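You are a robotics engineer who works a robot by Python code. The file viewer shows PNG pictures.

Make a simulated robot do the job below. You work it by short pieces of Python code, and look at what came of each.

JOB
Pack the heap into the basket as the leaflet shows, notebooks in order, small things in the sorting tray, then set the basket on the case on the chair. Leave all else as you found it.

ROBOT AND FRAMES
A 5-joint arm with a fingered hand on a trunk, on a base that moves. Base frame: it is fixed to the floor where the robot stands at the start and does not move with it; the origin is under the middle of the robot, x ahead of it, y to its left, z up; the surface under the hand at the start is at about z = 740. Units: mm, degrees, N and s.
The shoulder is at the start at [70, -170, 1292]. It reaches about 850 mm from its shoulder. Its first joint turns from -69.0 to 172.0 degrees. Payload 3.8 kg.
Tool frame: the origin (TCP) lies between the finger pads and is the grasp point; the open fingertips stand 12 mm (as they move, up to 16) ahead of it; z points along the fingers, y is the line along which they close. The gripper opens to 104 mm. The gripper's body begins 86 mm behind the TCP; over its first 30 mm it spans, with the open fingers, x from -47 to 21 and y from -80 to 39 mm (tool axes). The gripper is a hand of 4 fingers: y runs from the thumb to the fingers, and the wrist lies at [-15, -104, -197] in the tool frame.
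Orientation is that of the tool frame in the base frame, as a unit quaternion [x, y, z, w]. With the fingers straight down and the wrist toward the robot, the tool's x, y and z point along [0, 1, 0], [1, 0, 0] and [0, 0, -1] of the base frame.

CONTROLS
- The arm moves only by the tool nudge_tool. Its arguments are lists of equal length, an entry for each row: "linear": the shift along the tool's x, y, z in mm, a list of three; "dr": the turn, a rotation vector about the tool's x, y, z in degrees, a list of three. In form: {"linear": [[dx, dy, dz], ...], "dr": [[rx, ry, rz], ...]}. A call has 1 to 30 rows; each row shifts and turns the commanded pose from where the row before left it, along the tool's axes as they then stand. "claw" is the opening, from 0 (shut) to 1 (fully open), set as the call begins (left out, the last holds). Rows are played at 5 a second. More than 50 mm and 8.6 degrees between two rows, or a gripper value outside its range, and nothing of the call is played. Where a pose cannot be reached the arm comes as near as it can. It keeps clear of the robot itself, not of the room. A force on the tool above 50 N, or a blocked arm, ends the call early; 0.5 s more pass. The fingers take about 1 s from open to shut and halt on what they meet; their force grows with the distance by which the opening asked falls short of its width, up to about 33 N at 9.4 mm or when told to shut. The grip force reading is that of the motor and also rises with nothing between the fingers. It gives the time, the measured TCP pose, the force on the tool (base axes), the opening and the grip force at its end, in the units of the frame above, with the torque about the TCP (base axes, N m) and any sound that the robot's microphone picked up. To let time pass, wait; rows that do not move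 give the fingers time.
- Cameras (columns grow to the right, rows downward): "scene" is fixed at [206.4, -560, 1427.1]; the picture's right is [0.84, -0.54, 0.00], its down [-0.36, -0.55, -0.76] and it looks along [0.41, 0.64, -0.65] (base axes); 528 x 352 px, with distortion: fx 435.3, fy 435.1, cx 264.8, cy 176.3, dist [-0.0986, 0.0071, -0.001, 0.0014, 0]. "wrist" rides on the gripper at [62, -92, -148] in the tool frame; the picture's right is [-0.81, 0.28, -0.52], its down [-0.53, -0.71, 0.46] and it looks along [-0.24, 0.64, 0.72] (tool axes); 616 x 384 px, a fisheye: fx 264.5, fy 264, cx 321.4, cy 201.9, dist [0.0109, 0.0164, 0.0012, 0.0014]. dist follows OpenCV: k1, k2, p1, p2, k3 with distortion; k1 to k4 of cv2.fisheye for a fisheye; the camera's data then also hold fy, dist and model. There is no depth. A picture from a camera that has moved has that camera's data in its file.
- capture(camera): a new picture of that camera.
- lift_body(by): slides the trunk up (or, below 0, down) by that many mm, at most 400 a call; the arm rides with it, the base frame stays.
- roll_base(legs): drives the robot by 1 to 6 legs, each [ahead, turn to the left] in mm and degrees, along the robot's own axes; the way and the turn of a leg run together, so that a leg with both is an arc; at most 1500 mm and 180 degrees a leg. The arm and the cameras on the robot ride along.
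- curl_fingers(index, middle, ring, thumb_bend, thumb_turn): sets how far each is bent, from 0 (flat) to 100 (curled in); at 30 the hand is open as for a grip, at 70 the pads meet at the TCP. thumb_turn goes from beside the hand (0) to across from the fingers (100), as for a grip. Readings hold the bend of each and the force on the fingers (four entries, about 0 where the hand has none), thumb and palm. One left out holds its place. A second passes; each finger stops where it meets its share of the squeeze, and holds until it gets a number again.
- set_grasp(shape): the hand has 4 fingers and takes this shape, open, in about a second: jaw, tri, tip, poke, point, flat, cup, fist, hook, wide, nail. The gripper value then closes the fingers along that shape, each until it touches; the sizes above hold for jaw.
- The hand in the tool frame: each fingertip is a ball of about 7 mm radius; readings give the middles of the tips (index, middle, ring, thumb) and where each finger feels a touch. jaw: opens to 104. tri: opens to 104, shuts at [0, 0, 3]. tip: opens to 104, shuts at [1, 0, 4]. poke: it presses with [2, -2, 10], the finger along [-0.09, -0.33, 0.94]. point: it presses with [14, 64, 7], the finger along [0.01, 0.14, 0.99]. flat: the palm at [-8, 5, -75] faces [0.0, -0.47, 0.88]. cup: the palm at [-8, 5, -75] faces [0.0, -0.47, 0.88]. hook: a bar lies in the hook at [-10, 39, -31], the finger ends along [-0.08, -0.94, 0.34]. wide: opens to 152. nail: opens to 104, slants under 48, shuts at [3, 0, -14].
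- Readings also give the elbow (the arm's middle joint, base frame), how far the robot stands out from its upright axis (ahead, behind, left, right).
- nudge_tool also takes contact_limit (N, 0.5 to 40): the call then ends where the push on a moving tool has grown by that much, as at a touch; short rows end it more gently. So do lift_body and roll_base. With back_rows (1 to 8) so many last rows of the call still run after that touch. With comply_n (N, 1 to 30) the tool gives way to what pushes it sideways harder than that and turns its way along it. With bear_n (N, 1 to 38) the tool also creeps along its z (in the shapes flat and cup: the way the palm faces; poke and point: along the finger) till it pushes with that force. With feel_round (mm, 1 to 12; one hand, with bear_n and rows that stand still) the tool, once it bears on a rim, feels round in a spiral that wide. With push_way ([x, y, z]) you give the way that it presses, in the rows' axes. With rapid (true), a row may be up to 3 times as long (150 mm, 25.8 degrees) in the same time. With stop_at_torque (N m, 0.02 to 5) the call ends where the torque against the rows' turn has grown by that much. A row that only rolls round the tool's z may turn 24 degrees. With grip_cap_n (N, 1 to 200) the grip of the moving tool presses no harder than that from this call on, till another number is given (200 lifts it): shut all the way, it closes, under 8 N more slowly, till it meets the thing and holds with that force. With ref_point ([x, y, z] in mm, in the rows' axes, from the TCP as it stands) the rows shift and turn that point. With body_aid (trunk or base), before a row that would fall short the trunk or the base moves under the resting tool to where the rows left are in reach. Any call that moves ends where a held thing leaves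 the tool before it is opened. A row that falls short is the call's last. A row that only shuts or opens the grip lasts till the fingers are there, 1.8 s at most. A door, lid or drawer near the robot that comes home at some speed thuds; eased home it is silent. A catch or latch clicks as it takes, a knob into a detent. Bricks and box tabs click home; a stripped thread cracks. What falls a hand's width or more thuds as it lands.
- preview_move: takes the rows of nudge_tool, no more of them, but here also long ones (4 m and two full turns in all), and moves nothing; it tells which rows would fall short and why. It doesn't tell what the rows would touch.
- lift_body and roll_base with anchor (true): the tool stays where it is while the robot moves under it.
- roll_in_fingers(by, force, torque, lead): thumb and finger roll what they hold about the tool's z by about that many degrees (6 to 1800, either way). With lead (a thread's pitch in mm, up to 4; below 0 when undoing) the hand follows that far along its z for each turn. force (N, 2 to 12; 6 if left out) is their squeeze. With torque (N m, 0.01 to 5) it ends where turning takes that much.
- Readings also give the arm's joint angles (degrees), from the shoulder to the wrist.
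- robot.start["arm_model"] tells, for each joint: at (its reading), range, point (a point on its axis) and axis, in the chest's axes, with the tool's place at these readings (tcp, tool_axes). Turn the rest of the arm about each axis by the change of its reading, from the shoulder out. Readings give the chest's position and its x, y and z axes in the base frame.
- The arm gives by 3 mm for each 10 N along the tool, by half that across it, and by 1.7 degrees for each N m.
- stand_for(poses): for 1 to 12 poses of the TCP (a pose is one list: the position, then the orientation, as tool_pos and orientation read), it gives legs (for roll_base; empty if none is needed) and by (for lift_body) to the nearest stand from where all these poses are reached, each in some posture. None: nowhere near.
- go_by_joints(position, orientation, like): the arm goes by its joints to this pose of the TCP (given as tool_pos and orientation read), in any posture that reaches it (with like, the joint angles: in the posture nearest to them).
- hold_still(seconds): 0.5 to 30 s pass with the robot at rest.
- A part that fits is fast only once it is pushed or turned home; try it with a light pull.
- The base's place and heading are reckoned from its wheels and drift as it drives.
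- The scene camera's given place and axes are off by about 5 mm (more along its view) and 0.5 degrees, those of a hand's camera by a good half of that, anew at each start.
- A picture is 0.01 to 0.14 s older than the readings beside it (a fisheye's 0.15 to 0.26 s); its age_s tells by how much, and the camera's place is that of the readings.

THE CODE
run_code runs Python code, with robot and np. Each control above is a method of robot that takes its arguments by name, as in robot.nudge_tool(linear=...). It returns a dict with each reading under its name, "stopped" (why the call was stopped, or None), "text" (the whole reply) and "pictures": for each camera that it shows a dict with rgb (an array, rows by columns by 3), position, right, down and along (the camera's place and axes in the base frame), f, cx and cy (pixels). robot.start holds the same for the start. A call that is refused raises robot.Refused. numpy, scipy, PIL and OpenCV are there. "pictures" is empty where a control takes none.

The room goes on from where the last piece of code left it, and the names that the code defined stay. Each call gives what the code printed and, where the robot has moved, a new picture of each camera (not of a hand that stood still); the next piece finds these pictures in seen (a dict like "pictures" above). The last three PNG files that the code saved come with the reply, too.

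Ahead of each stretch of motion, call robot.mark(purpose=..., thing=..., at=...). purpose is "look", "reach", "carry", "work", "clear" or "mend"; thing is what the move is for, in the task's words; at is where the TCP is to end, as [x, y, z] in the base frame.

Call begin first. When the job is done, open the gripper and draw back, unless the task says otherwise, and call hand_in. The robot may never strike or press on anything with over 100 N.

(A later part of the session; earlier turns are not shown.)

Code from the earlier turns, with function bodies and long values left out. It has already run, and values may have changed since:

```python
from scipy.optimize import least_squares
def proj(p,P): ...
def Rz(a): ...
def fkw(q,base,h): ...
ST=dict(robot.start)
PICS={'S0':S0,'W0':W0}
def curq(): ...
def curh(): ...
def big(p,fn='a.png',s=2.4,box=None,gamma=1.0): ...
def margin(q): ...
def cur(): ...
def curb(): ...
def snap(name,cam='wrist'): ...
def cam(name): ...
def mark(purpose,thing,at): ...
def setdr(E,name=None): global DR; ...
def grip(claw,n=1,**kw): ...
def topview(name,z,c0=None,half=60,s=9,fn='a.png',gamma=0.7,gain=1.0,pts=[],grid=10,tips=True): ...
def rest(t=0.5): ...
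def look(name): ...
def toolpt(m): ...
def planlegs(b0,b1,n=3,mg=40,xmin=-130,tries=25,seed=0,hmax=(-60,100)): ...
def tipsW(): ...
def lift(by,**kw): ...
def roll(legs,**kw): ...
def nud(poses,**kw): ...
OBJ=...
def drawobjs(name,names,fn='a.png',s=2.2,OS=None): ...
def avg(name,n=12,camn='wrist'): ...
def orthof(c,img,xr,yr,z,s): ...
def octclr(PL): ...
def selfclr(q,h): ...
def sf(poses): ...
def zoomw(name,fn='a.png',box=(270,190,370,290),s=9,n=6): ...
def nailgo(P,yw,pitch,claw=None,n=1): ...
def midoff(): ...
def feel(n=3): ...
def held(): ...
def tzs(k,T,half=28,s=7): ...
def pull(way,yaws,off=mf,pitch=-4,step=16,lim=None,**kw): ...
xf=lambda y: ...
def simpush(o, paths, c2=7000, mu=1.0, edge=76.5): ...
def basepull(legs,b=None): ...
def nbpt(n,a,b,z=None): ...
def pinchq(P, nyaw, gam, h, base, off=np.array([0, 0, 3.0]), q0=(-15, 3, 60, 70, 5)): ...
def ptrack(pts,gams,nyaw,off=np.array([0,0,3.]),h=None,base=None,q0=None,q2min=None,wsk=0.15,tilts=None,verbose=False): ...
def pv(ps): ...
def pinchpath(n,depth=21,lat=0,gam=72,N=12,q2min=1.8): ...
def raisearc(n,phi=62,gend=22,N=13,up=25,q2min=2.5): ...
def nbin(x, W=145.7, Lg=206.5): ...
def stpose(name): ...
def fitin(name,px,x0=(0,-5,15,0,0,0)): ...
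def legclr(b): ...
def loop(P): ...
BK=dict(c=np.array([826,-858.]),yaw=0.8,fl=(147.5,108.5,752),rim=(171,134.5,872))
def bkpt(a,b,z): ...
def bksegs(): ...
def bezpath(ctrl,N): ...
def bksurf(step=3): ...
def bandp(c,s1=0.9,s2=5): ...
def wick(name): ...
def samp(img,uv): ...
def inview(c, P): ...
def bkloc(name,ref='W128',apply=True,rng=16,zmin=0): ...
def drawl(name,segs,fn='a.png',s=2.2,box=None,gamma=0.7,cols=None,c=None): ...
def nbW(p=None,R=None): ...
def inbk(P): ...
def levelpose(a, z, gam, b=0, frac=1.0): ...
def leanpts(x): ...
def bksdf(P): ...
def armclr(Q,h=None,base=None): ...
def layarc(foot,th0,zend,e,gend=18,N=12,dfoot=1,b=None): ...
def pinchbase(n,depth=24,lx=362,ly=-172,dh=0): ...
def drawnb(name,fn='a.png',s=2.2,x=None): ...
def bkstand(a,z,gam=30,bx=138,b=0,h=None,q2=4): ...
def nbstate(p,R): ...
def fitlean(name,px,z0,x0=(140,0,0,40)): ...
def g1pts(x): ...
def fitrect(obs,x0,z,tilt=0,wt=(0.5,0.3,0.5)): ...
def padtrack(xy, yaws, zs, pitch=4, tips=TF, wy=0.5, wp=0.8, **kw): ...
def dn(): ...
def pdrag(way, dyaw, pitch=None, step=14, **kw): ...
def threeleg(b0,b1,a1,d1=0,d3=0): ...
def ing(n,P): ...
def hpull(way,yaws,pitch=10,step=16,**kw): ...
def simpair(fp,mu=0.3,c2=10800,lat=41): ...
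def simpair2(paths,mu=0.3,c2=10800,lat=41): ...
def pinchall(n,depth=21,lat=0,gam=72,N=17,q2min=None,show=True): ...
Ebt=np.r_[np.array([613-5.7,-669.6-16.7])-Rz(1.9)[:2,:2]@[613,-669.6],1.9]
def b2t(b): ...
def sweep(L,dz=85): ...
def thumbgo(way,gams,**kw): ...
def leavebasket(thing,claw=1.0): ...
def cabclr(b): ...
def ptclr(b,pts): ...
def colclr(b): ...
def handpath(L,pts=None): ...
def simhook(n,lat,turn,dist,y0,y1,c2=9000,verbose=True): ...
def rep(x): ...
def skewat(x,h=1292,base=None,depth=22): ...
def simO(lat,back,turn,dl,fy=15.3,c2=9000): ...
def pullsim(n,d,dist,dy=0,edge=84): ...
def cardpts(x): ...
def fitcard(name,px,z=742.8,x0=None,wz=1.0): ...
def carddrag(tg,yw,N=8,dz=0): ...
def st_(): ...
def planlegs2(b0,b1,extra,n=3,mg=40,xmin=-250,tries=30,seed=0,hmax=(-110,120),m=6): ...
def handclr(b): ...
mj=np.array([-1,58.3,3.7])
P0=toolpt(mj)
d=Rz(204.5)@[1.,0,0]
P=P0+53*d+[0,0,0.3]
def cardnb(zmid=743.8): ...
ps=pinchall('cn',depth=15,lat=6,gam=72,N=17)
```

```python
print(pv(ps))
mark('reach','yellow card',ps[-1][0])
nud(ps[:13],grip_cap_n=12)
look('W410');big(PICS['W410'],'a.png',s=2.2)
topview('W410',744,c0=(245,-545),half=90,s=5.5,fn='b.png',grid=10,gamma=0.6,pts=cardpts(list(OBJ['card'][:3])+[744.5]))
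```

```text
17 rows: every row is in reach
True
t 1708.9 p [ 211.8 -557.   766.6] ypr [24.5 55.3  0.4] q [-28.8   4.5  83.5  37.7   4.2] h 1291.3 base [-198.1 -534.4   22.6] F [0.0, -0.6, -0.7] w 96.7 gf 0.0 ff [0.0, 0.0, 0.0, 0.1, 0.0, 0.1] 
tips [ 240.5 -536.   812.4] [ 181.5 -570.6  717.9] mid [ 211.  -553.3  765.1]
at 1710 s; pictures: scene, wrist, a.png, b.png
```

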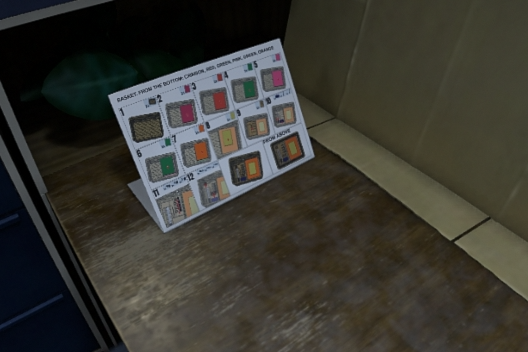

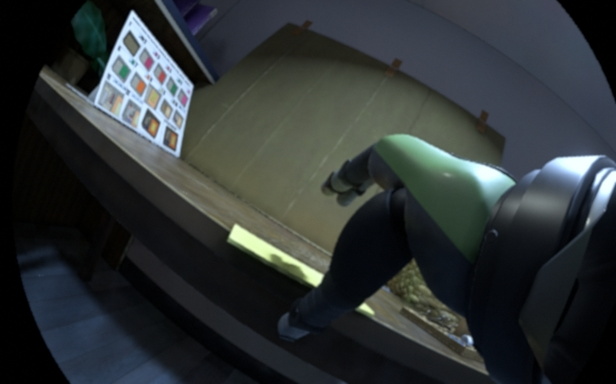

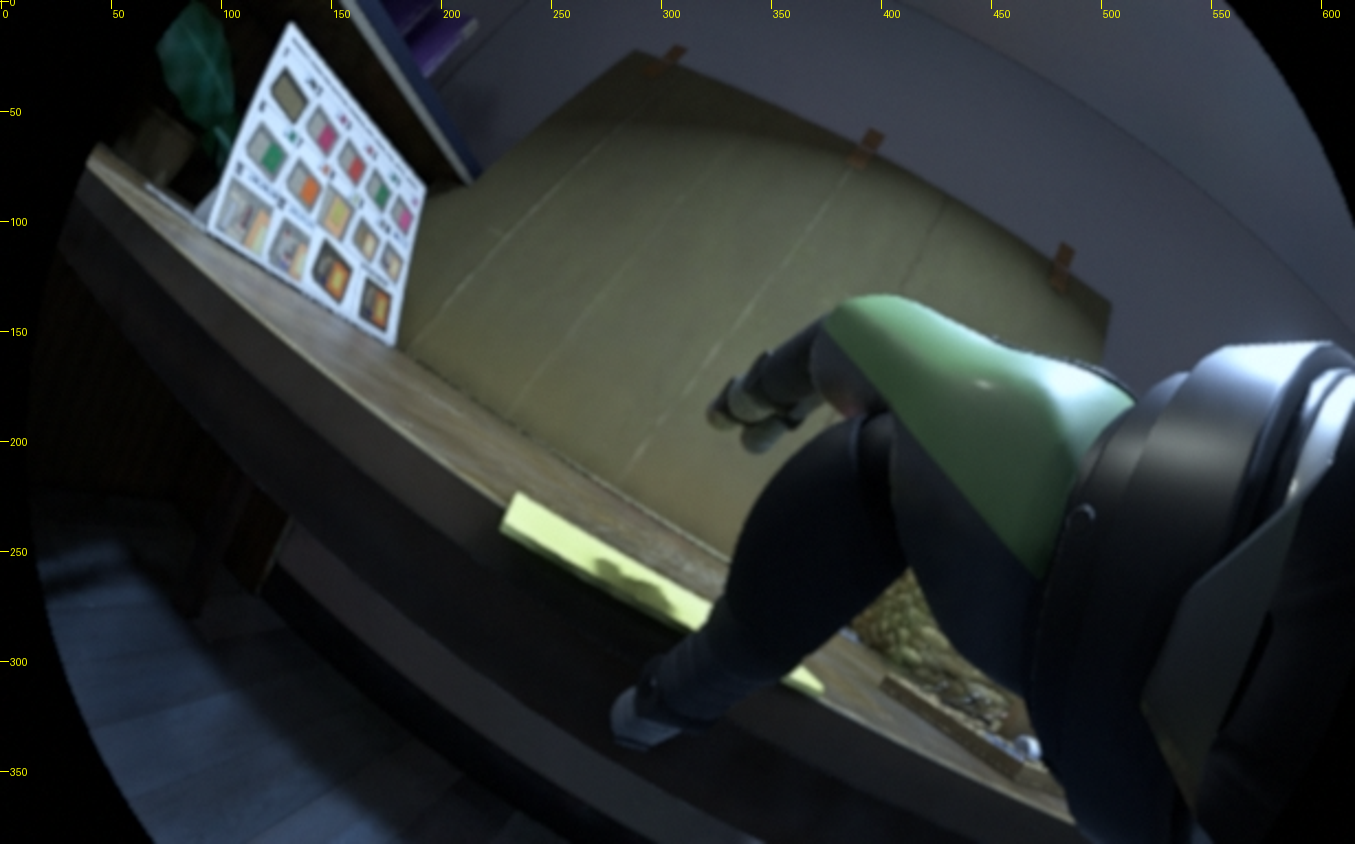

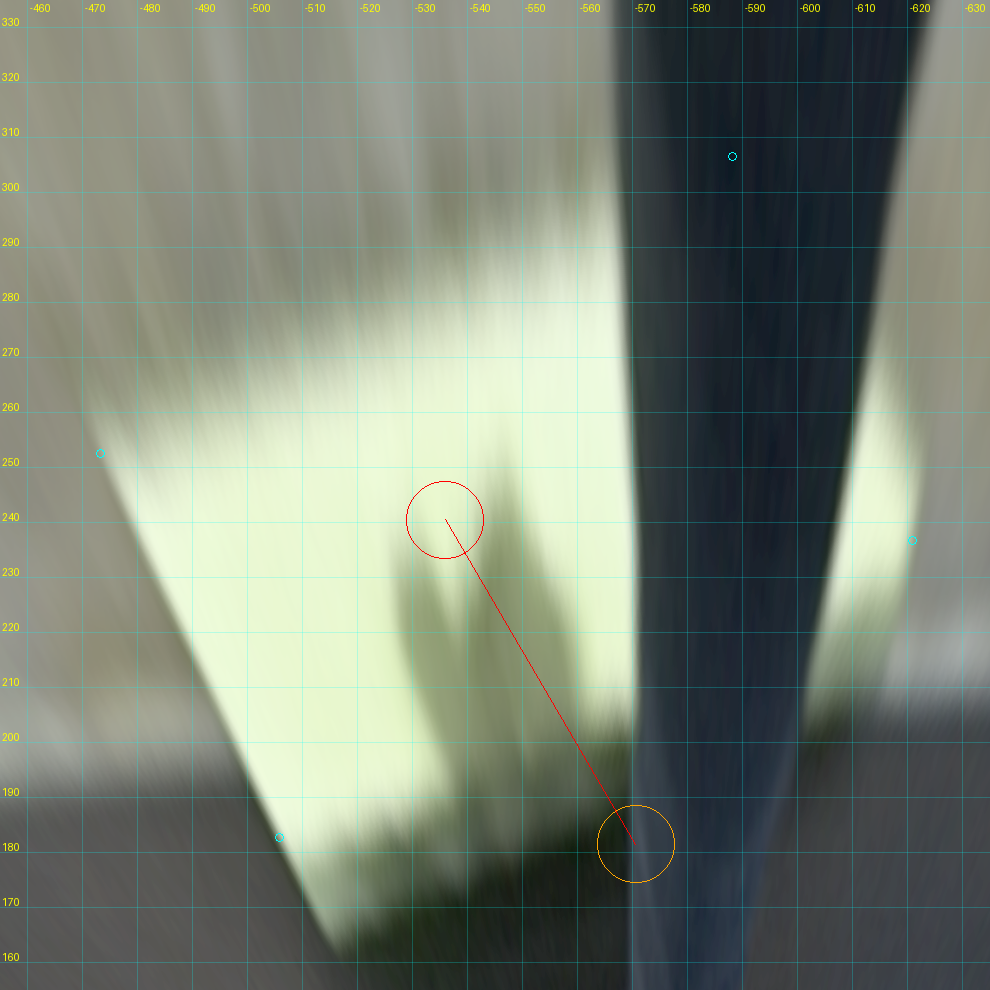

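```python
nud(ps[13:],claw=0.4);rest()
print(toolpt([0,0,3]).round(1),nbpt('cn',-73+15,6).round(1),[ing('card',t).round(1).tolist()+[round(t[2],1)] for t in tipsW()])
snap('W411');big(PICS['W411'],'a.png',s=4,box=(170,150,420,350))
```

```text
t 1712.9 p [ 218.4 -552.1  746.1] ypr [24.1 72.2  0.1] q [-13.6   2.8  48.4  74.4   3. ] h 1291.3 base [-197.8 -534.3   22.6] F [0.5, -0.2, -0.3] w 44.6 gf 3.9 ff [0.0, 0.0, 0.0, 0.0, 0.1, 0.0] 
[ 220.8 -551.1  745.1] [ 220.8 -551.6  743.8] [[-14.1, -13.8, np.float64(771.3)], [2.6, -14.0, np.float64(770.7)], [17.0, -81.1, np.float64(756.3)], [-6.1, -32.2, np.float64(718.1)]]
at 1713 s; pictures: scene, wrist, a.png
```

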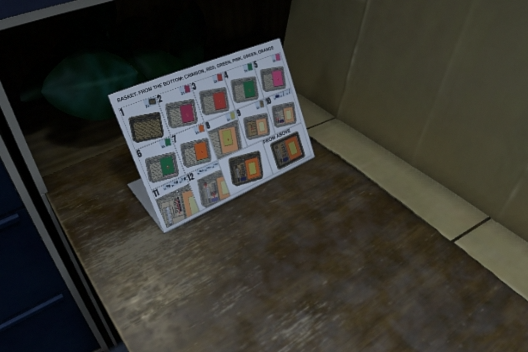

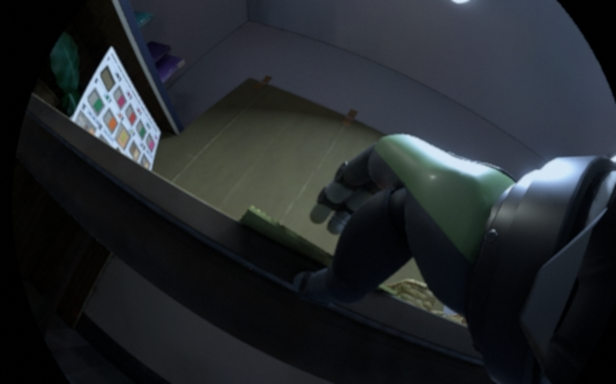

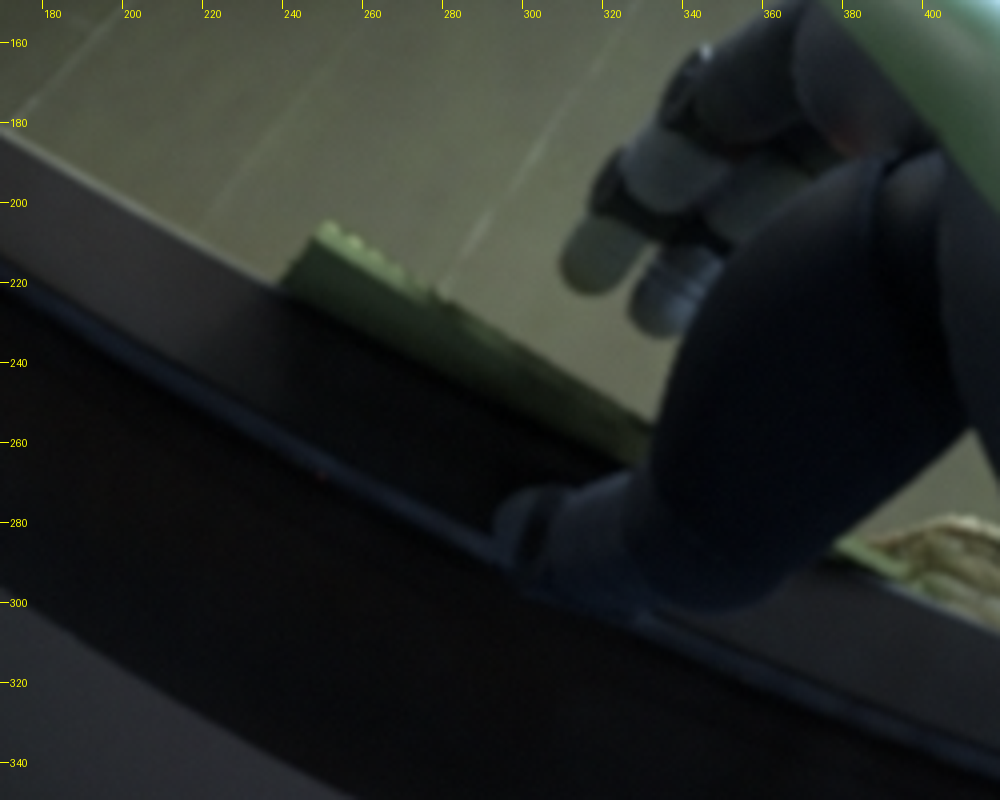

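```python
grip(0,n=5,grip_cap_n=12);rest()
print(ST['finger forces'],ST['force'],[ing('card',t).round(1).tolist()+[round(float(t[2]),1)] for t in tipsW()],np.round(ST['fingertips'],1).tolist())
snap('W412');big(PICS['W412'],'a.png',s=4,box=(170,150,420,350),gamma=0.7)
ps,Q=raisearc('cn',phi=0.1,N=2,up=0)
```

```text
t 1716.1 p [ 218.  -552.4  746.4] ypr [24.1 72.2  0.1] q [-13.7   2.9  48.5  74.3   3. ] h 1291.3 base [-198.2 -534.4   22.6] F [0.3, -0.1, 1.5] w 0.4 gf 12.2 ff [5.5, 6.5, 0.0, 0.1, 11.0, 0.1] 
    ['mean force: [0.01, -0.01, 0.11]', 'touch: [[8.9, 0.9, 4.8], [-6.9, 0.7, 7.2], -, [0.3, -4.5, 0.8]]']
[5.6, 6.5, 0.1, 0.1, 11.2, 0.1] [0.5, -1.2, 1.9] [[-14.8, -21.0, 749.7], [1.6, -21.6, 750.1], [18.3, -90.3, 761.9], [-6.8, -25.9, 737.2]] [[8.3, 4.8, 3.9], [-8.1, 5.1, 3.5], [-25.8, -4.6, -65.3], [0.2, -8.5, 3.2]]
at 1717 s; pictures: scene, wrist, a.png
```

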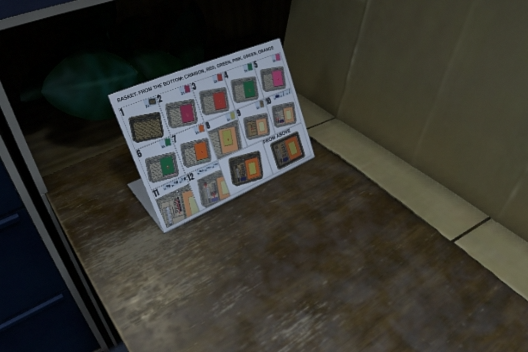

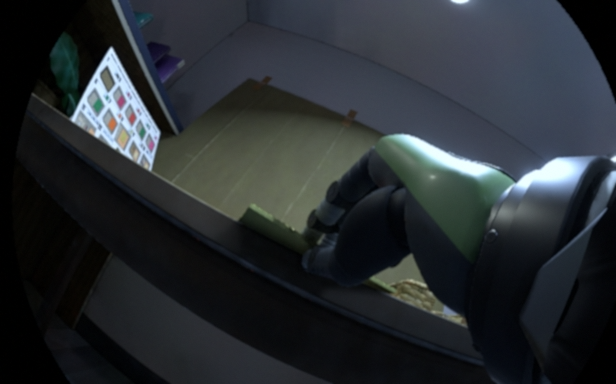

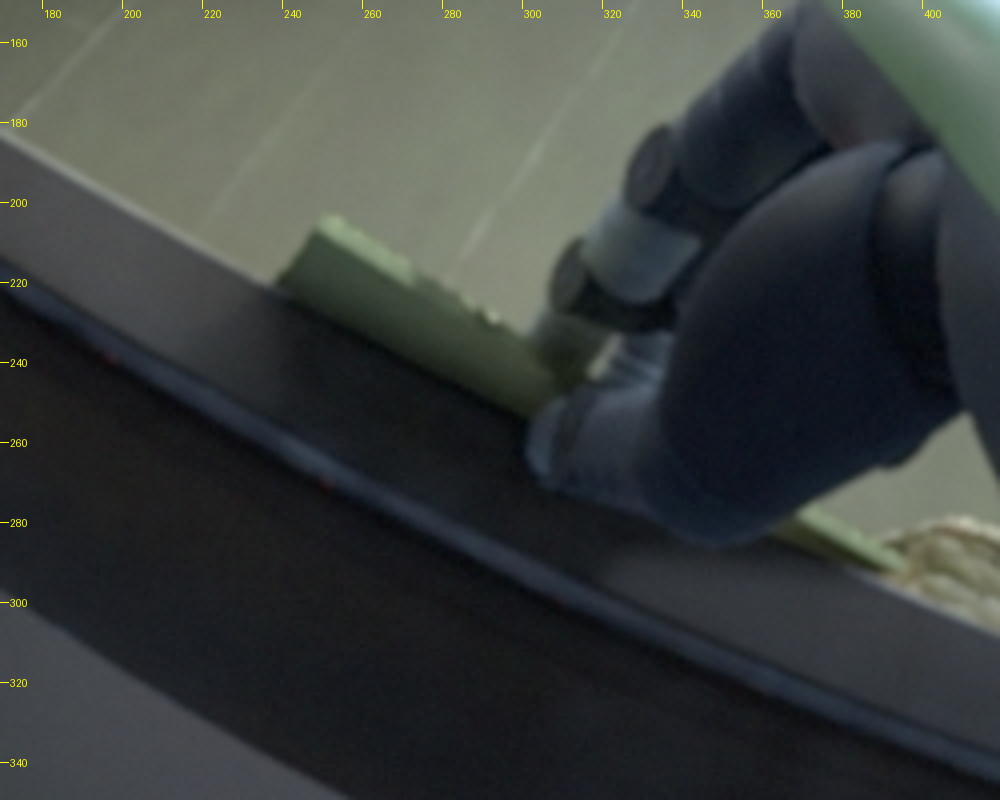

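```python
ps,Q=raisearc('cn',phi=55,gend=30,N=11,up=45,q2min=2.3);print(Q[[0,-1]].round(1),ps[-1][0].round(),pv(ps))
mark('carry','yellow card',bkpt(60,5,850))
nud(ps)
look('W413');print(ST['finger forces']);big(PICS['W413'],'a.png',s=4,box=(170,130,440,370),gamma=0.8)
```

```text
11 rows: every row is in reach
[[-15.7   3.   53.1  70.9   3.1]
 [-23.4   5.9 129.1 -38.8   5.9]] [ 270. -528.  900.] True
t 1719.3 p [ 270.4 -527.4  899.1] ypr [23.  30.  -0.6] q [-23.5   5.6 129.1 -38.6   5.1] h 1291.3 base [-197.8 -534.4   22.6] F [0.4, 0.1, 0.3] w 1.0 gf 12.5 ff [5.3, 5.0, 0.1, 0.0, 10.5, 0.0] 
    ['touch: [[9.0, 1.1, 3.5], [-10.2, 0.2, 3.5], -, [-0.5, -3.1, 3.2]]']
[5.4, 4.9, 0.0, 0.0, 10.6, 0.0]
at 1720 s; pictures: scene, wrist, a.png
```

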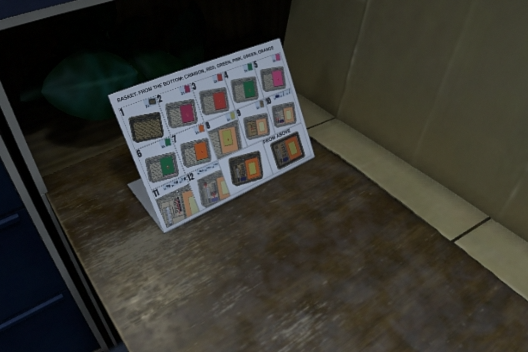

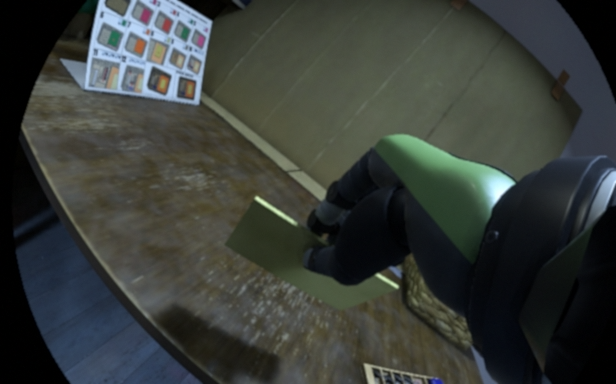

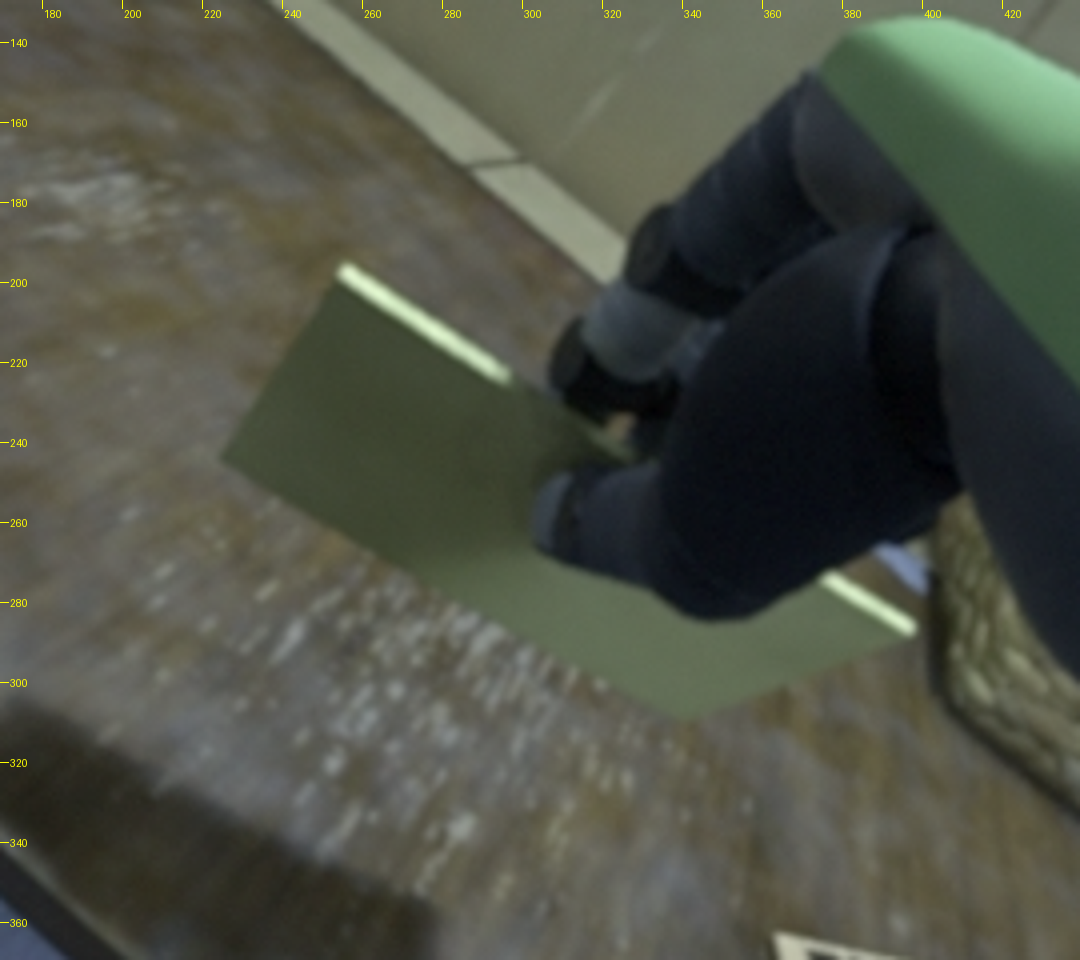

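```python
def cin(x): return nbin(x,W=77,Lg=127)
def fitcin(name,px,x0=(-6,-3,12,0,0,0)):
    c=cam(name);p,R=stpose(name);px=np.array(px,float);ok=np.isfinite(px[:,0])
    r=least_squares(lambda x:np.r_[(proj(c,p+cin(x)@R.T)-px)[ok].ravel(),(x[1]+3)*0.5],x0);print(r.x.round(1),r.fun.round(1));return r.x
CI=fitcin('W413',[(253.3,198.5),(224,244),(341,309.5),(397,289)])
print(cin(CI).round(1))
print(Ebt,b2t([127,-684,1]))
```

```text
[-6.8 -3.9 13.1 -0.6  3.4  1.4] [-0.2  0.1  0.6 -0.1 -0.8  0.2  0.4 -0.4 -0.4]
[[ 56.8  -1.6 -12.3]
 [ 56.   -6.1  64.5]
 [-70.9  -9.2  63.1]
 [-70.1  -4.7 -13.8]]
[-27.6 -37.4   1.9] [ 122.  -716.8    2.9]
at 1720 s; pictures: none, as the robot has not moved
```

```python
def cstand(a,z,gam=38,bx=127,b=5,h=1400,q2=4):
    N_=cin(CI);fw=Rz(BK['yaw'])@[1.,0,0];P=bkpt(a,b,z)
    def f(x):
        q=x[:5];base=np.array([bx,x[5],x[6]]);p,R=fkw(q,base,x[7]);W=p+N_@R.T;e=(W[1]-W[2])/127
        return np.r_[W[1:3].mean(0)-P,57*e[2],57*e@fw,np.degrees(np.arctan2(R[:,2]@fw,-R[2,2]))-gam,(q[1]-q2)*0.3,(x[7]-h)*0.01]
    r=least_squares(f,[30,3,60,-20,3,-714,1,1400]);x=r.x;bs=np.array([bx,x[5],x[6]]);print('q',x[:5].round(1),'base',bx,x[5:7].round(1),'h',x[7].round(),'res',r.fun.round(1),'col',round(colclr(bs)),armclr(x[:5],x[7],bs));return x
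for g in (30,38,45): cstand(116.5,805,gam=g)
for g in (30,38,45): cstand(116.5,785,gam=g)
L=planlegs(curb(),b2t([127,-678,1]),n=3,mg=45,hmax=(-110,60),xmin=-260)
p,R=cur();handpath(L,pts=np.vstack([p+cin(CI)@R.T]))
```

```text
q [50.   4.3 10.5  6.4  2.9] base 127 [-721.7    6.8] h 1342.0 res [-0.  -0.   0.   0.  -0.   0.   0.1 -0.6] col 46 (array([74.]), array([75.]), array([100.]))
q [46.9  4.2 10.2 17.8  2.7] base 127 [-713.4    6.1] h 1339.0 res [-0.  -0.   0.   0.  -0.  -0.   0.1 -0.6] col 52 (array([50.]), array([36.]), array([70.]))
q [44.9  4.2 10.  27.   2.5] base 127 [-707.2    5.6] h 1327.0 res [-0.  -0.   0.   0.  -0.  -0.   0.1 -0.7] col 56 (array([32.]), array([2.]), array([47.]))
q [50.   4.4 10.5  6.5  2.9] base 127 [-721.8    6.9] h 1323.0 res [-0.   0.   0.   0.  -0.   0.   0.1 -0.8] col 45 (array([56.]), array([58.]), array([90.]))
q [46.9  4.3 10.2 17.8  2.7] base 127 [-713.3    6.2] h 1319.0 res [-0.  -0.   0.   0.  -0.  -0.   0.1 -0.8] col 51 (array([35.]), array([19.]), array([62.]))
q [44.9  4.3 10.  27.   2.5] base 127 [-707.1    5.7] h 1307.0 res [-0.   0.   0.   0.  -0.  -0.   0.1 -0.9] col 56 (array([27.]), array([-13.]), array([41.]))
legs [[-9.8, -50.7], [272.9, -8.8], [106.0, 39.8]] cost 2.81 via [[-207.0, -534.0, -28.0], [22.0, -680.0, -37.0], [122.0, -711.0, 3.0]] col 45
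[-198. -534.   23.] clr 58 cab 543 [[241.0, -478.0, 909.0], [288.0, -596.0, 909.0]]
[-201. -535.    6.] clr 73 cab 548 [[236.0, -608.0, 909.0], [246.0, -735.0, 909.0]]
[-204. -535.  -11.] clr 57 cab 542 [[192.0, -732.0, 909.0], [165.0, -856.0, 909.0]]
[-207. -534.  -28.] clr 58 cab 558 [[115.0, -838.0, 909.0], [53.0, -948.0, 909.0]]
[-128. -579.  -31.] clr 128 cab 615 [[178.0, -899.0, 909.0], [110.0, -1006.0, 909.0]]
[ -52. -628.  -34.] clr 199 cab 676 [[238.0, -963.0, 909.0], [165.0, -1067.0, 909.0]]
[  22. -680.  -37.] clr 152 cab 742 [[295.0, -1030.0, 909.0], [216.0, -1130.0, 909.0]]
[  53. -698.  -24.] clr 95 cab 735 [[398.0, -976.0, 909.0], [345.0, -1091.0, 909.0]]
[  87. -709.  -10.] clr 86 cab 737 [[486.0, -900.0, 909.0], [461.0, -1024.0, 909.0]]
[ 122. -711.    3.] clr 61 cab 748 [[555.0, -805.0, 909.0], [558.0, -932.0, 909.0]]
at 1720 s; pictures: none, as the robot has not moved
```

```python
for bx in (140,150,160):
    for g in (30,38): cstand(116.5,805,gam=g,bx=bx,h=1340)
```

```text
q [39.7  4.  32.1 -5.   3.2] base 140 [-719.1    6.2] h 1340.0 res [ 0.  0.  0. -0. -0. -0.  0.  0.] col 38 (array([74.]), array([75.]), array([100.]))
q [37.4  4.  29.5  8.   3. ] base 140 [-710.2    5.5] h 1340.0 res [-0.  0.  0.  0.  0. -0.  0.  0.] col 44 (array([50.]), array([36.]), array([70.]))
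q [36.1  4.  38.9 -8.1  3.4] base 150 [-717.8    6. ] h 1340.0 res [-0.  0. -0. -0.  0. -0.  0.  0.] col 31 (array([74.]), array([73.]), array([100.]))
q [33.6  4.  36.6  4.7  3.1] base 150 [-708.7    5.4] h 1340.0 res [-0. -0.  0.  0.  0.  0.  0.  0.] col 38 (array([50.]), array([36.]), array([70.]))
q [ 33.1   4.   44.4 -10.6   3.5] base 160 [-716.7    5.9] h 1340.0 res [-0.  0.  0. -0.  0. -0.  0.  0.] col 24 (array([74.]), array([71.]), array([100.]))
q [30.5  4.  42.1  2.3  3.2] base 160 [-707.5    5.2] h 1340.0 res [ 0. -0.  0.  0. -0. -0.  0.  0.] col 31 (array([50.]), array([36.]), array([70.]))
at 1720 s; pictures: none, as the robot has not moved
```

```python
for g in (34,38): xs=cstand(116.5,805,gam=g,bx=138,h=1340,q2=2.8)
L=planlegs(curb(),b2t([136,-702,3.8]),n=3,mg=42,hmax=(-110,60),xmin=-260)
p,R=cur();handpath(L,pts=np.vstack([p+cin(CI)@R.T]))
```

```text
q [40.5  2.8 27.4  3.1  2. ] base 138 [-716.8    4.8] h 1340.0 res [-0.  0. -0.  0.  0.  0.  0.  0.] col 43 (array([62.]), array([55.]), array([85.]))
q [39.9  2.8 24.8 10.3  1.9] base 138 [-713.8    4.6] h 1340.0 res [ 0. -0. -0.  0. -0.  0.  0.  0.] col 45 (array([50.]), array([36.]), array([70.]))
legs [[-17.7, -52.3], [304.7, -9.5], [102.5, 44.9]] cost 3.04 via [[-215.0, -533.0, -30.0], [36.0, -706.0, -39.0], [132.0, -734.0, 6.0]] col 35
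[-198. -534.   23.] clr 58 cab 543 [[241.0, -478.0, 909.0], [288.0, -596.0, 909.0]]
[-204. -536.    5.] clr 70 cab 549 [[233.0, -613.0, 909.0], [241.0, -740.0, 909.0]]
[-210. -535.  -12.] clr 51 cab 542 [[183.0, -740.0, 909.0], [154.0, -863.0, 909.0]]
[-215. -533.  -30.] clr 53 cab 560 [[99.0, -846.0, 909.0], [33.0, -955.0, 909.0]]
[-128. -586.  -33.] clr 130 cab 627 [[168.0, -916.0, 909.0], [96.0, -1021.0, 909.0]]
[ -44. -644.  -36.] clr 209 cab 698 [[233.0, -989.0, 909.0], [156.0, -1090.0, 909.0]]
[  36. -706.  -39.] clr 128 cab 772 [[294.0, -1066.0, 909.0], [211.0, -1163.0, 909.0]]
[  65. -724.  -24.] clr 75 cab 762 [[407.0, -1005.0, 909.0], [352.0, -1120.0, 909.0]]
[  98. -733.   -9.] clr 61 cab 762 [[501.0, -917.0, 909.0], [478.0, -1042.0, 909.0]]
[ 132. -734.    6.] clr 35 cab 772 [[569.0, -808.0, 909.0], [578.0, -934.0, 909.0]]
at 1720 s; pictures: none, as the robot has not moved
```

```python
def ctry(base,a=116.5,z=805,gam=36,b=5):
    N_=cin(CI);fw=Rz(BK['yaw'])@[1.,0,0];P=bkpt(a,b,z);base=np.array(base,float)
    def f(x):
        q=x[:5];p,R=fkw(q,base,x[5]);W=p+N_@R.T;e=(W[1]-W[2])/127
        return np.r_[W[1:3].mean(0)-P,57*e[2],0.5*57*e@fw,0.5*(np.degrees(np.arctan2(R[:,2]@fw,-R[2,2]))-gam),6*max(0,2.3-q[1]),(x[5]-1340)*0.02]
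    r=least_squares(f,[30,3,60,-20,3,1340]);x=r.x;print(base,'q',x[:5].round(1),'h',x[5].round(),'res',r.fun.round(1),'col',round(colclr(base)))
for b in ([135,-684,1],[135,-690,1.5],[135,-700,2],[135,-700,3],[135,-690,3],[135,-680,-1],[135,-670,1]): ctry(b)
```

```text
[ 135. -684.    1.] q [ 34.5   1.9  57.  -18.    3. ] h 1242.0 res [-0.1 -1.3  0.   1.6  1.6  0.3  2.7 -2. ] col 72
[ 135.  -690.     1.5] q [ 34.3   1.9  56.3 -17.2   2.8] h 1247.0 res [-0.1 -1.1  0.   1.4  1.3  0.3  2.4 -1.9] col 67
[ 135. -700.    2.] q [ 33.8   1.8  59.8 -20.    3.3] h 1234.0 res [-0.1 -1.5  0.   2.   1.1  0.3  3.1 -2.1] col 59
[ 135. -700.    3.] q [39.1  2.3 32.3  1.6  1.6] h 1322.0 res [-0.  -0.1  0.   0.   0.6  0.   0.2 -0.4] col 58
[ 135. -690.    3.] q [43.   2.8 21.5  8.6  1.7] h 1335.0 res [-0.   0.   0.  -0.2  0.9  0.   0.  -0.1] col 65
[ 135. -680.   -1.] q [ 35.9   0.7  59.5 -22.6   6.9] h 1219.0 res [-0.2 -4.6  0.   6.2  2.9  0.1  9.5 -2.4] col 77
[ 135. -670.    1.] q [43.5  2.3 22.5  7.1  1.2] h 1327.0 res [-0.   0.   0.  -0.3  1.6  0.1  0.1 -0.3] col 81
at 1720 s; pictures: none, as the robot has not moved
```

```python
L=planlegs(curb(),b2t([133,-686,3.0]),n=3,mg=45,hmax=(-110,60),xmin=-260)
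mark('carry','yellow card',bkpt(60,5,850))
lift(55)
roll(L)
look('W414');print(ST['finger forces'])
setdr(np.r_[-Rz(-Ebt[2])[:2,:2]@Ebt[:2],-Ebt[2]],'W414');E=bkloc('W414',zmin=806,rng=36)
big(PICS['W414'],'a.png',s=2.2,gamma=0.8)
```

```text
legs [[-11.2, -51.2], [287.9, -8.7], [102.0, 42.3]] cost 2.91 via [[-209.0, -534.0, -29.0], [32.0, -691.0, -37.0], [128.0, -719.0, 5.0]] col 45
t 1721.1 p [ 269. -528.  954.] ypr [23.1 30.1 -0.4] q [-23.5   5.6 129.4 -38.8   5.2] h 1345.5 base [-195.4 -534.1   22.6] F [0.0, 0.5, -0.8] w 1.7 gf 12.1 ff [5.4, 5.0, 0.0, 0.1, 10.5, 0.0] 
    ['touch: [[9.1, 0.3, 3.2], [-9.4, -0.6, 2.8], -, [-0.5, -2.8, 3.0]]']
t 1727.5 p [ 581.7 -849.8  953.8] ypr [ 5.2 30.  -0.4] q [-23.5   5.6 129.5 -39.    5.1] h 1345.6 base [ 135.7 -715.8    4.9] F [-0.3, -0.1, 0.5] w 1.8 gf 11.8 ff [4.7, 5.5, 0.1, 0.0, 10.5, 0.0] 
    ['touch: [[7.9, -0.5, 3.1], [-8.2, -0.1, 3.7], -, [-1.0, -2.8, 2.1]]']
[4.6, 5.5, 0.0, 0.1, 10.5, 0.0]
basket seen shifted by [14.3  8.5  0.3 -2.6] ncc [   0.6 1320.6] next [np.float32(0.6), np.float32(0.58), np.float32(0.55), np.float32(0.52)]
base [ 127.7 -687.8    2.7]
at 1728 s; pictures: scene, wrist, a.png
```

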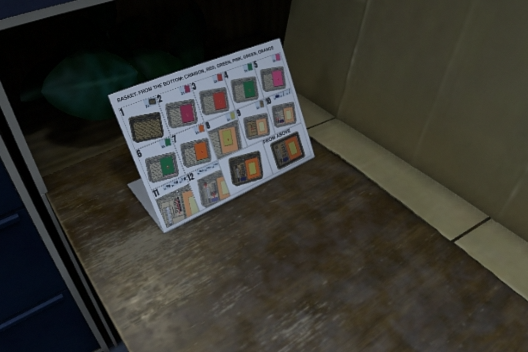

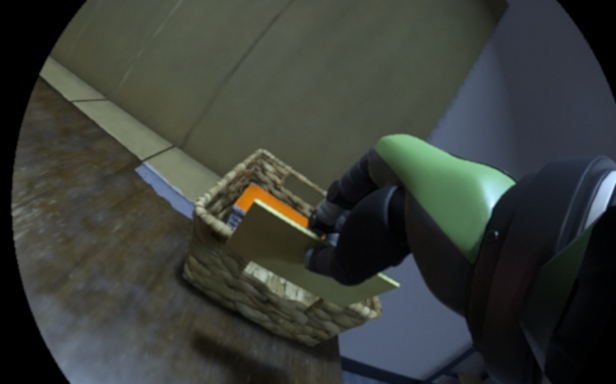

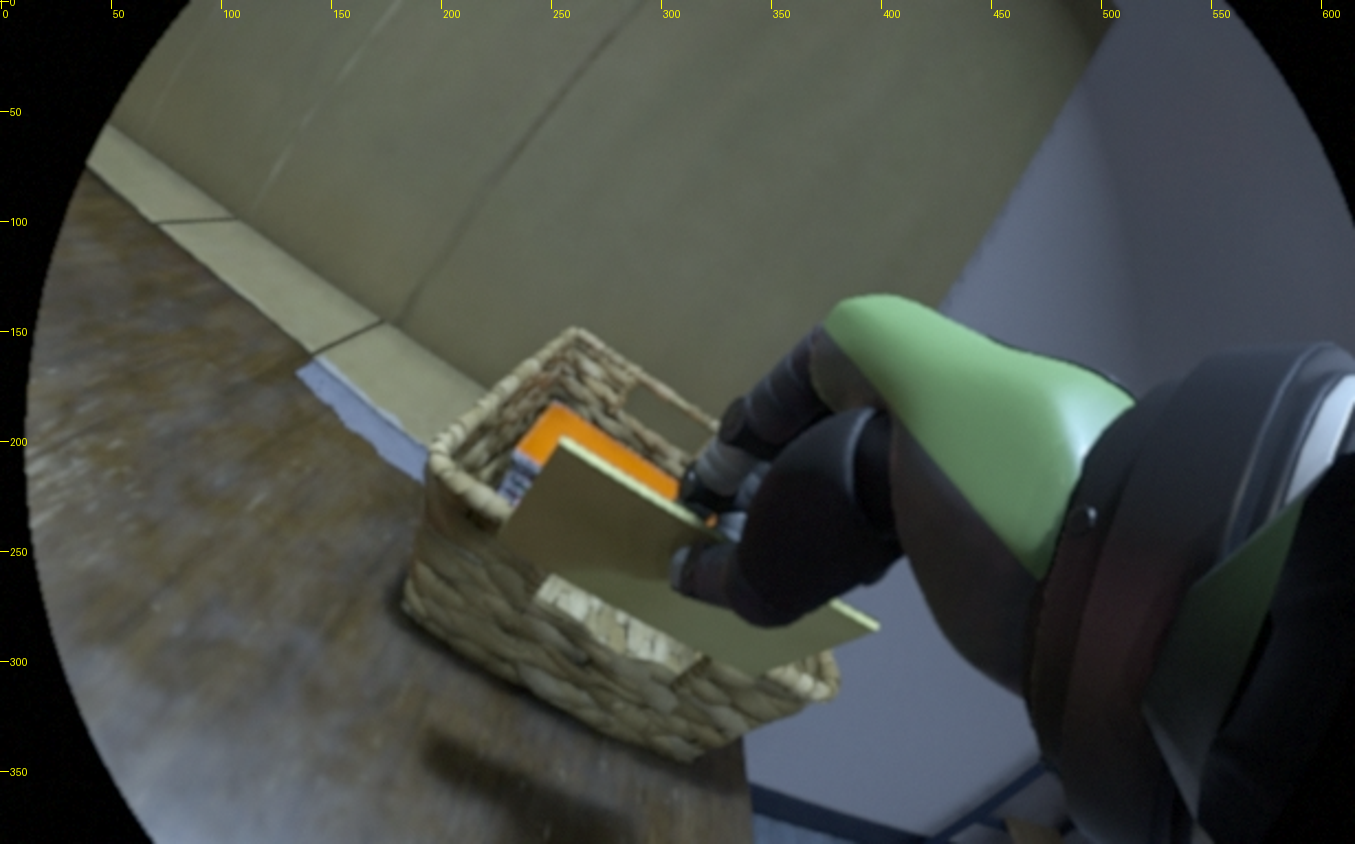

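```python
def cW(p=None,R=None):
    if p is None: p,R=cur()
    return np.array([inbk(w) for w in p+cin(CI)@R.T])
def cstate(p=None,R=None):
    W=cW(p,R);e=W[1]-W[2];u=W[0]-W[1]
    return 'foot %s yaw %.1f spin %.1f tilt %.1f'%(W[1:3].mean(0).round(1),np.degrees(np.arctan2(-e[0],e[1])),np.degrees(np.arcsin(e[2]/127)),np.degrees(np.arccos(u[2]/77)))
def ctrack(pts,gams,h=None,q0=None,wy=0.5,wl=1.0,wg=0.6,off=None,yaw=0.4,q2min=2.3):
    first=q0 is None;h=curh() if h is None else h;base=curb();q=curq() if first else np.array(q0,float)
    a=fkw(curq(),base,curh());s_=cur();o=s_[0]-a[0];e0=s_[1]@a[1].T;N_=cin(CI);off=N_[1:3].mean(0) if off is None else off;ex=(N_[1]-N_[2])/127
    fw=Rz(BK['yaw']+yaw)@[1.,0,0];ps=[];Q=[]
    for P,g,w in zip(pts,gams,np.broadcast_to(wy,len(pts))):
        def f(x):
            p,R=fkw(x,base,h);R=e0@R;e=R@ex
            return np.r_[(p+o+R@off-P)*2,57*wl*e[2],57*w*(e@fw),wg*(np.degrees(np.arctan2(R[:,2]@fw,-R[2,2]))-g),6*max(0,q2min-x[1]),3*max(0,3-margin(x)),2*max(0,14-x[2]),(x-q)*0.02]
        q=least_squares(f,q).x;p,R=fkw(q,base,h);R=e0@R;ps.append((p+o,R));Q.append(q)
    return ps,np.array(Q)
print(cstate())
F_=cW()[1:3].mean(0);pts,s=bezpath([bkpt(*F_),bkpt(-120,F_[1],F_[2]+12),bkpt(30,5,F_[2]+10),bkpt(95,5,872)],13)
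ps,Q=ctrack(pts,30+3*s,wy=0.1+0.3*s)
for (p,R),q in zip(ps,Q): print(q.round(1),cstate(p,R))
print(*armclr(Q),sep='\n');print(pv(ps))
```

```text
foot [-232.1   15.4  894.7] yaw 0.5 spin -0.3 tilt 26.7
[-21.3   5.5 128.3 -40.    5.4] foot [-220.5   15.3  895.9] yaw 0.1 spin -0.0 tilt 26.8
[-17.2   5.  125.7 -41.3   5.1] foot [-197.4   15.1  897.9] yaw -0.2 spin -0.0 tilt 27.0
[-12.1   4.7 121.8 -42.2   4.8] foot [-168.4   14.5  899.7] yaw -0.6 spin -0.0 tilt 27.2
[ -7.3   4.4 117.5 -42.5   4.5] foot [-139.4   13.6  900.9] yaw -0.9 spin -0.0 tilt 27.5
[ -2.5   4.2 112.7 -42.1   4.3] foot [-110.4   12.6  901.4] yaw -1.2 spin -0.0 tilt 27.8
[  2.1   4.  107.3 -41.1   4.1] foot [-81.3  11.5 901.2] yaw -1.4 spin -0.1 tilt 28.0
[  6.6   3.9 101.4 -39.5   3.9] foot [-52.3  10.3 900.2] yaw -1.6 spin -0.1 tilt 28.3
[ 11.2   3.8  94.9 -37.3   3.7] foot [-23.4   9.  898.3] yaw -1.8 spin -0.1 tilt 28.6
[ 15.8   3.6  87.7 -34.4   3.4] foot [  5.5   7.7 895.2] yaw -2.0 spin -0.1 tilt 28.9
[ 20.6   3.5  79.5 -30.8   3.1] foot [ 34.1   6.6 890.7] yaw -2.1 spin -0.1 tilt 29.1
[ 25.7   3.3  70.  -26.1   2.8] foot [ 62.4   5.6 884.2] yaw -2.2 spin -0.2 tilt 29.4
[ 30.2   3.2  61.  -21.3   2.5] foot [ 84.4   5.1 876.8] yaw -2.2 spin -0.2 tilt 29.6
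[ 32.6   3.1  55.7 -18.4   2.3] foot [ 95.   5. 872.] yaw -2.2 spin -0.2 tilt 29.7
[176. 158. 135. 115.  98.  87.  84.  86.  97. 112. 125. 121. 117.]
[278. 261. 240. 221. 202. 185. 169. 155. 143. 133. 125. 119. 115.]
[226. 210. 191. 174. 158. 145. 134. 126. 122. 119. 119. 121. 122.]
13 rows: every row is in reach
True
at 1728 s; pictures: scene, wrist
```

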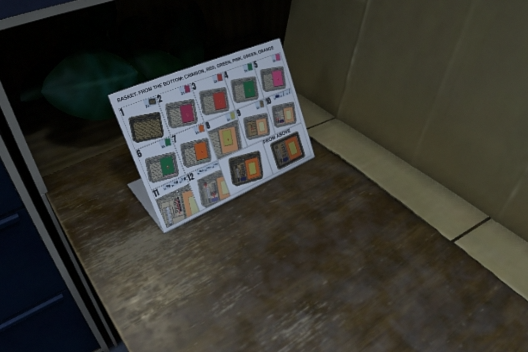

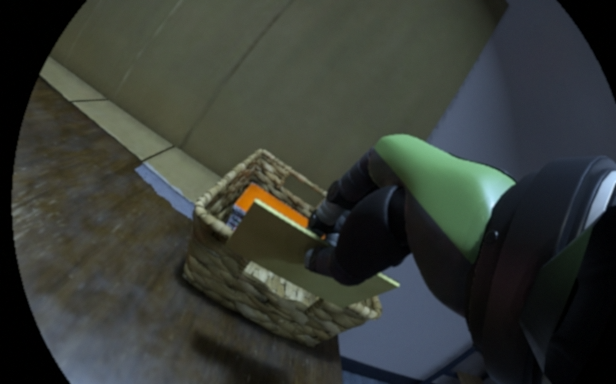

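```python
nud(ps);look('W415');print(cstate(),ST['finger forces'])
E=bkloc('W415',zmin=806,rng=16);print(cstate())
drawobjs('W415',['orange'],'b.png')
big(PICS['W415'],'a.png',s=3.2,box=(100,60,480,384),gamma=0.8)
```

```text
t 1731.1 p [ 892.2 -844.1  930.6] ypr [ 0.6 32.9 -0.7] q [ 32.9   3.1  55.5 -18.5   2.3] h 1344.9 base [ 127.6 -686.7    2.7] F [0.0, 0.3, 0.2] w 1.8 gf 12.0 ff [4.8, 5.1, 0.1, 0.1, 10.1, 0.1] 
    ['touch: [[8.2, 0.3, 2.7], [-8.5, -0.3, 2.8], -, [-0.2, -2.9, 2.9]]']
foot [ 94.3   4.5 873. ] yaw -2.1 spin -0.3 tilt 29.7 [4.7, 5.1, 0.1, 0.1, 10.1, 0.0]
basket seen shifted by [-7.  -3.2  0.2 -0.3] ncc [   0.8 1360.2] next [np.float32(0.77), np.float32(0.69), np.float32(0.6), np.float32(0.56)]
base [ 135.2 -680.3    2.4]
foot [101.4   7.5 873. ] yaw -2.4 spin -0.3 tilt 29.7
at 1732 s; pictures: scene, wrist, b.png, a.png
```

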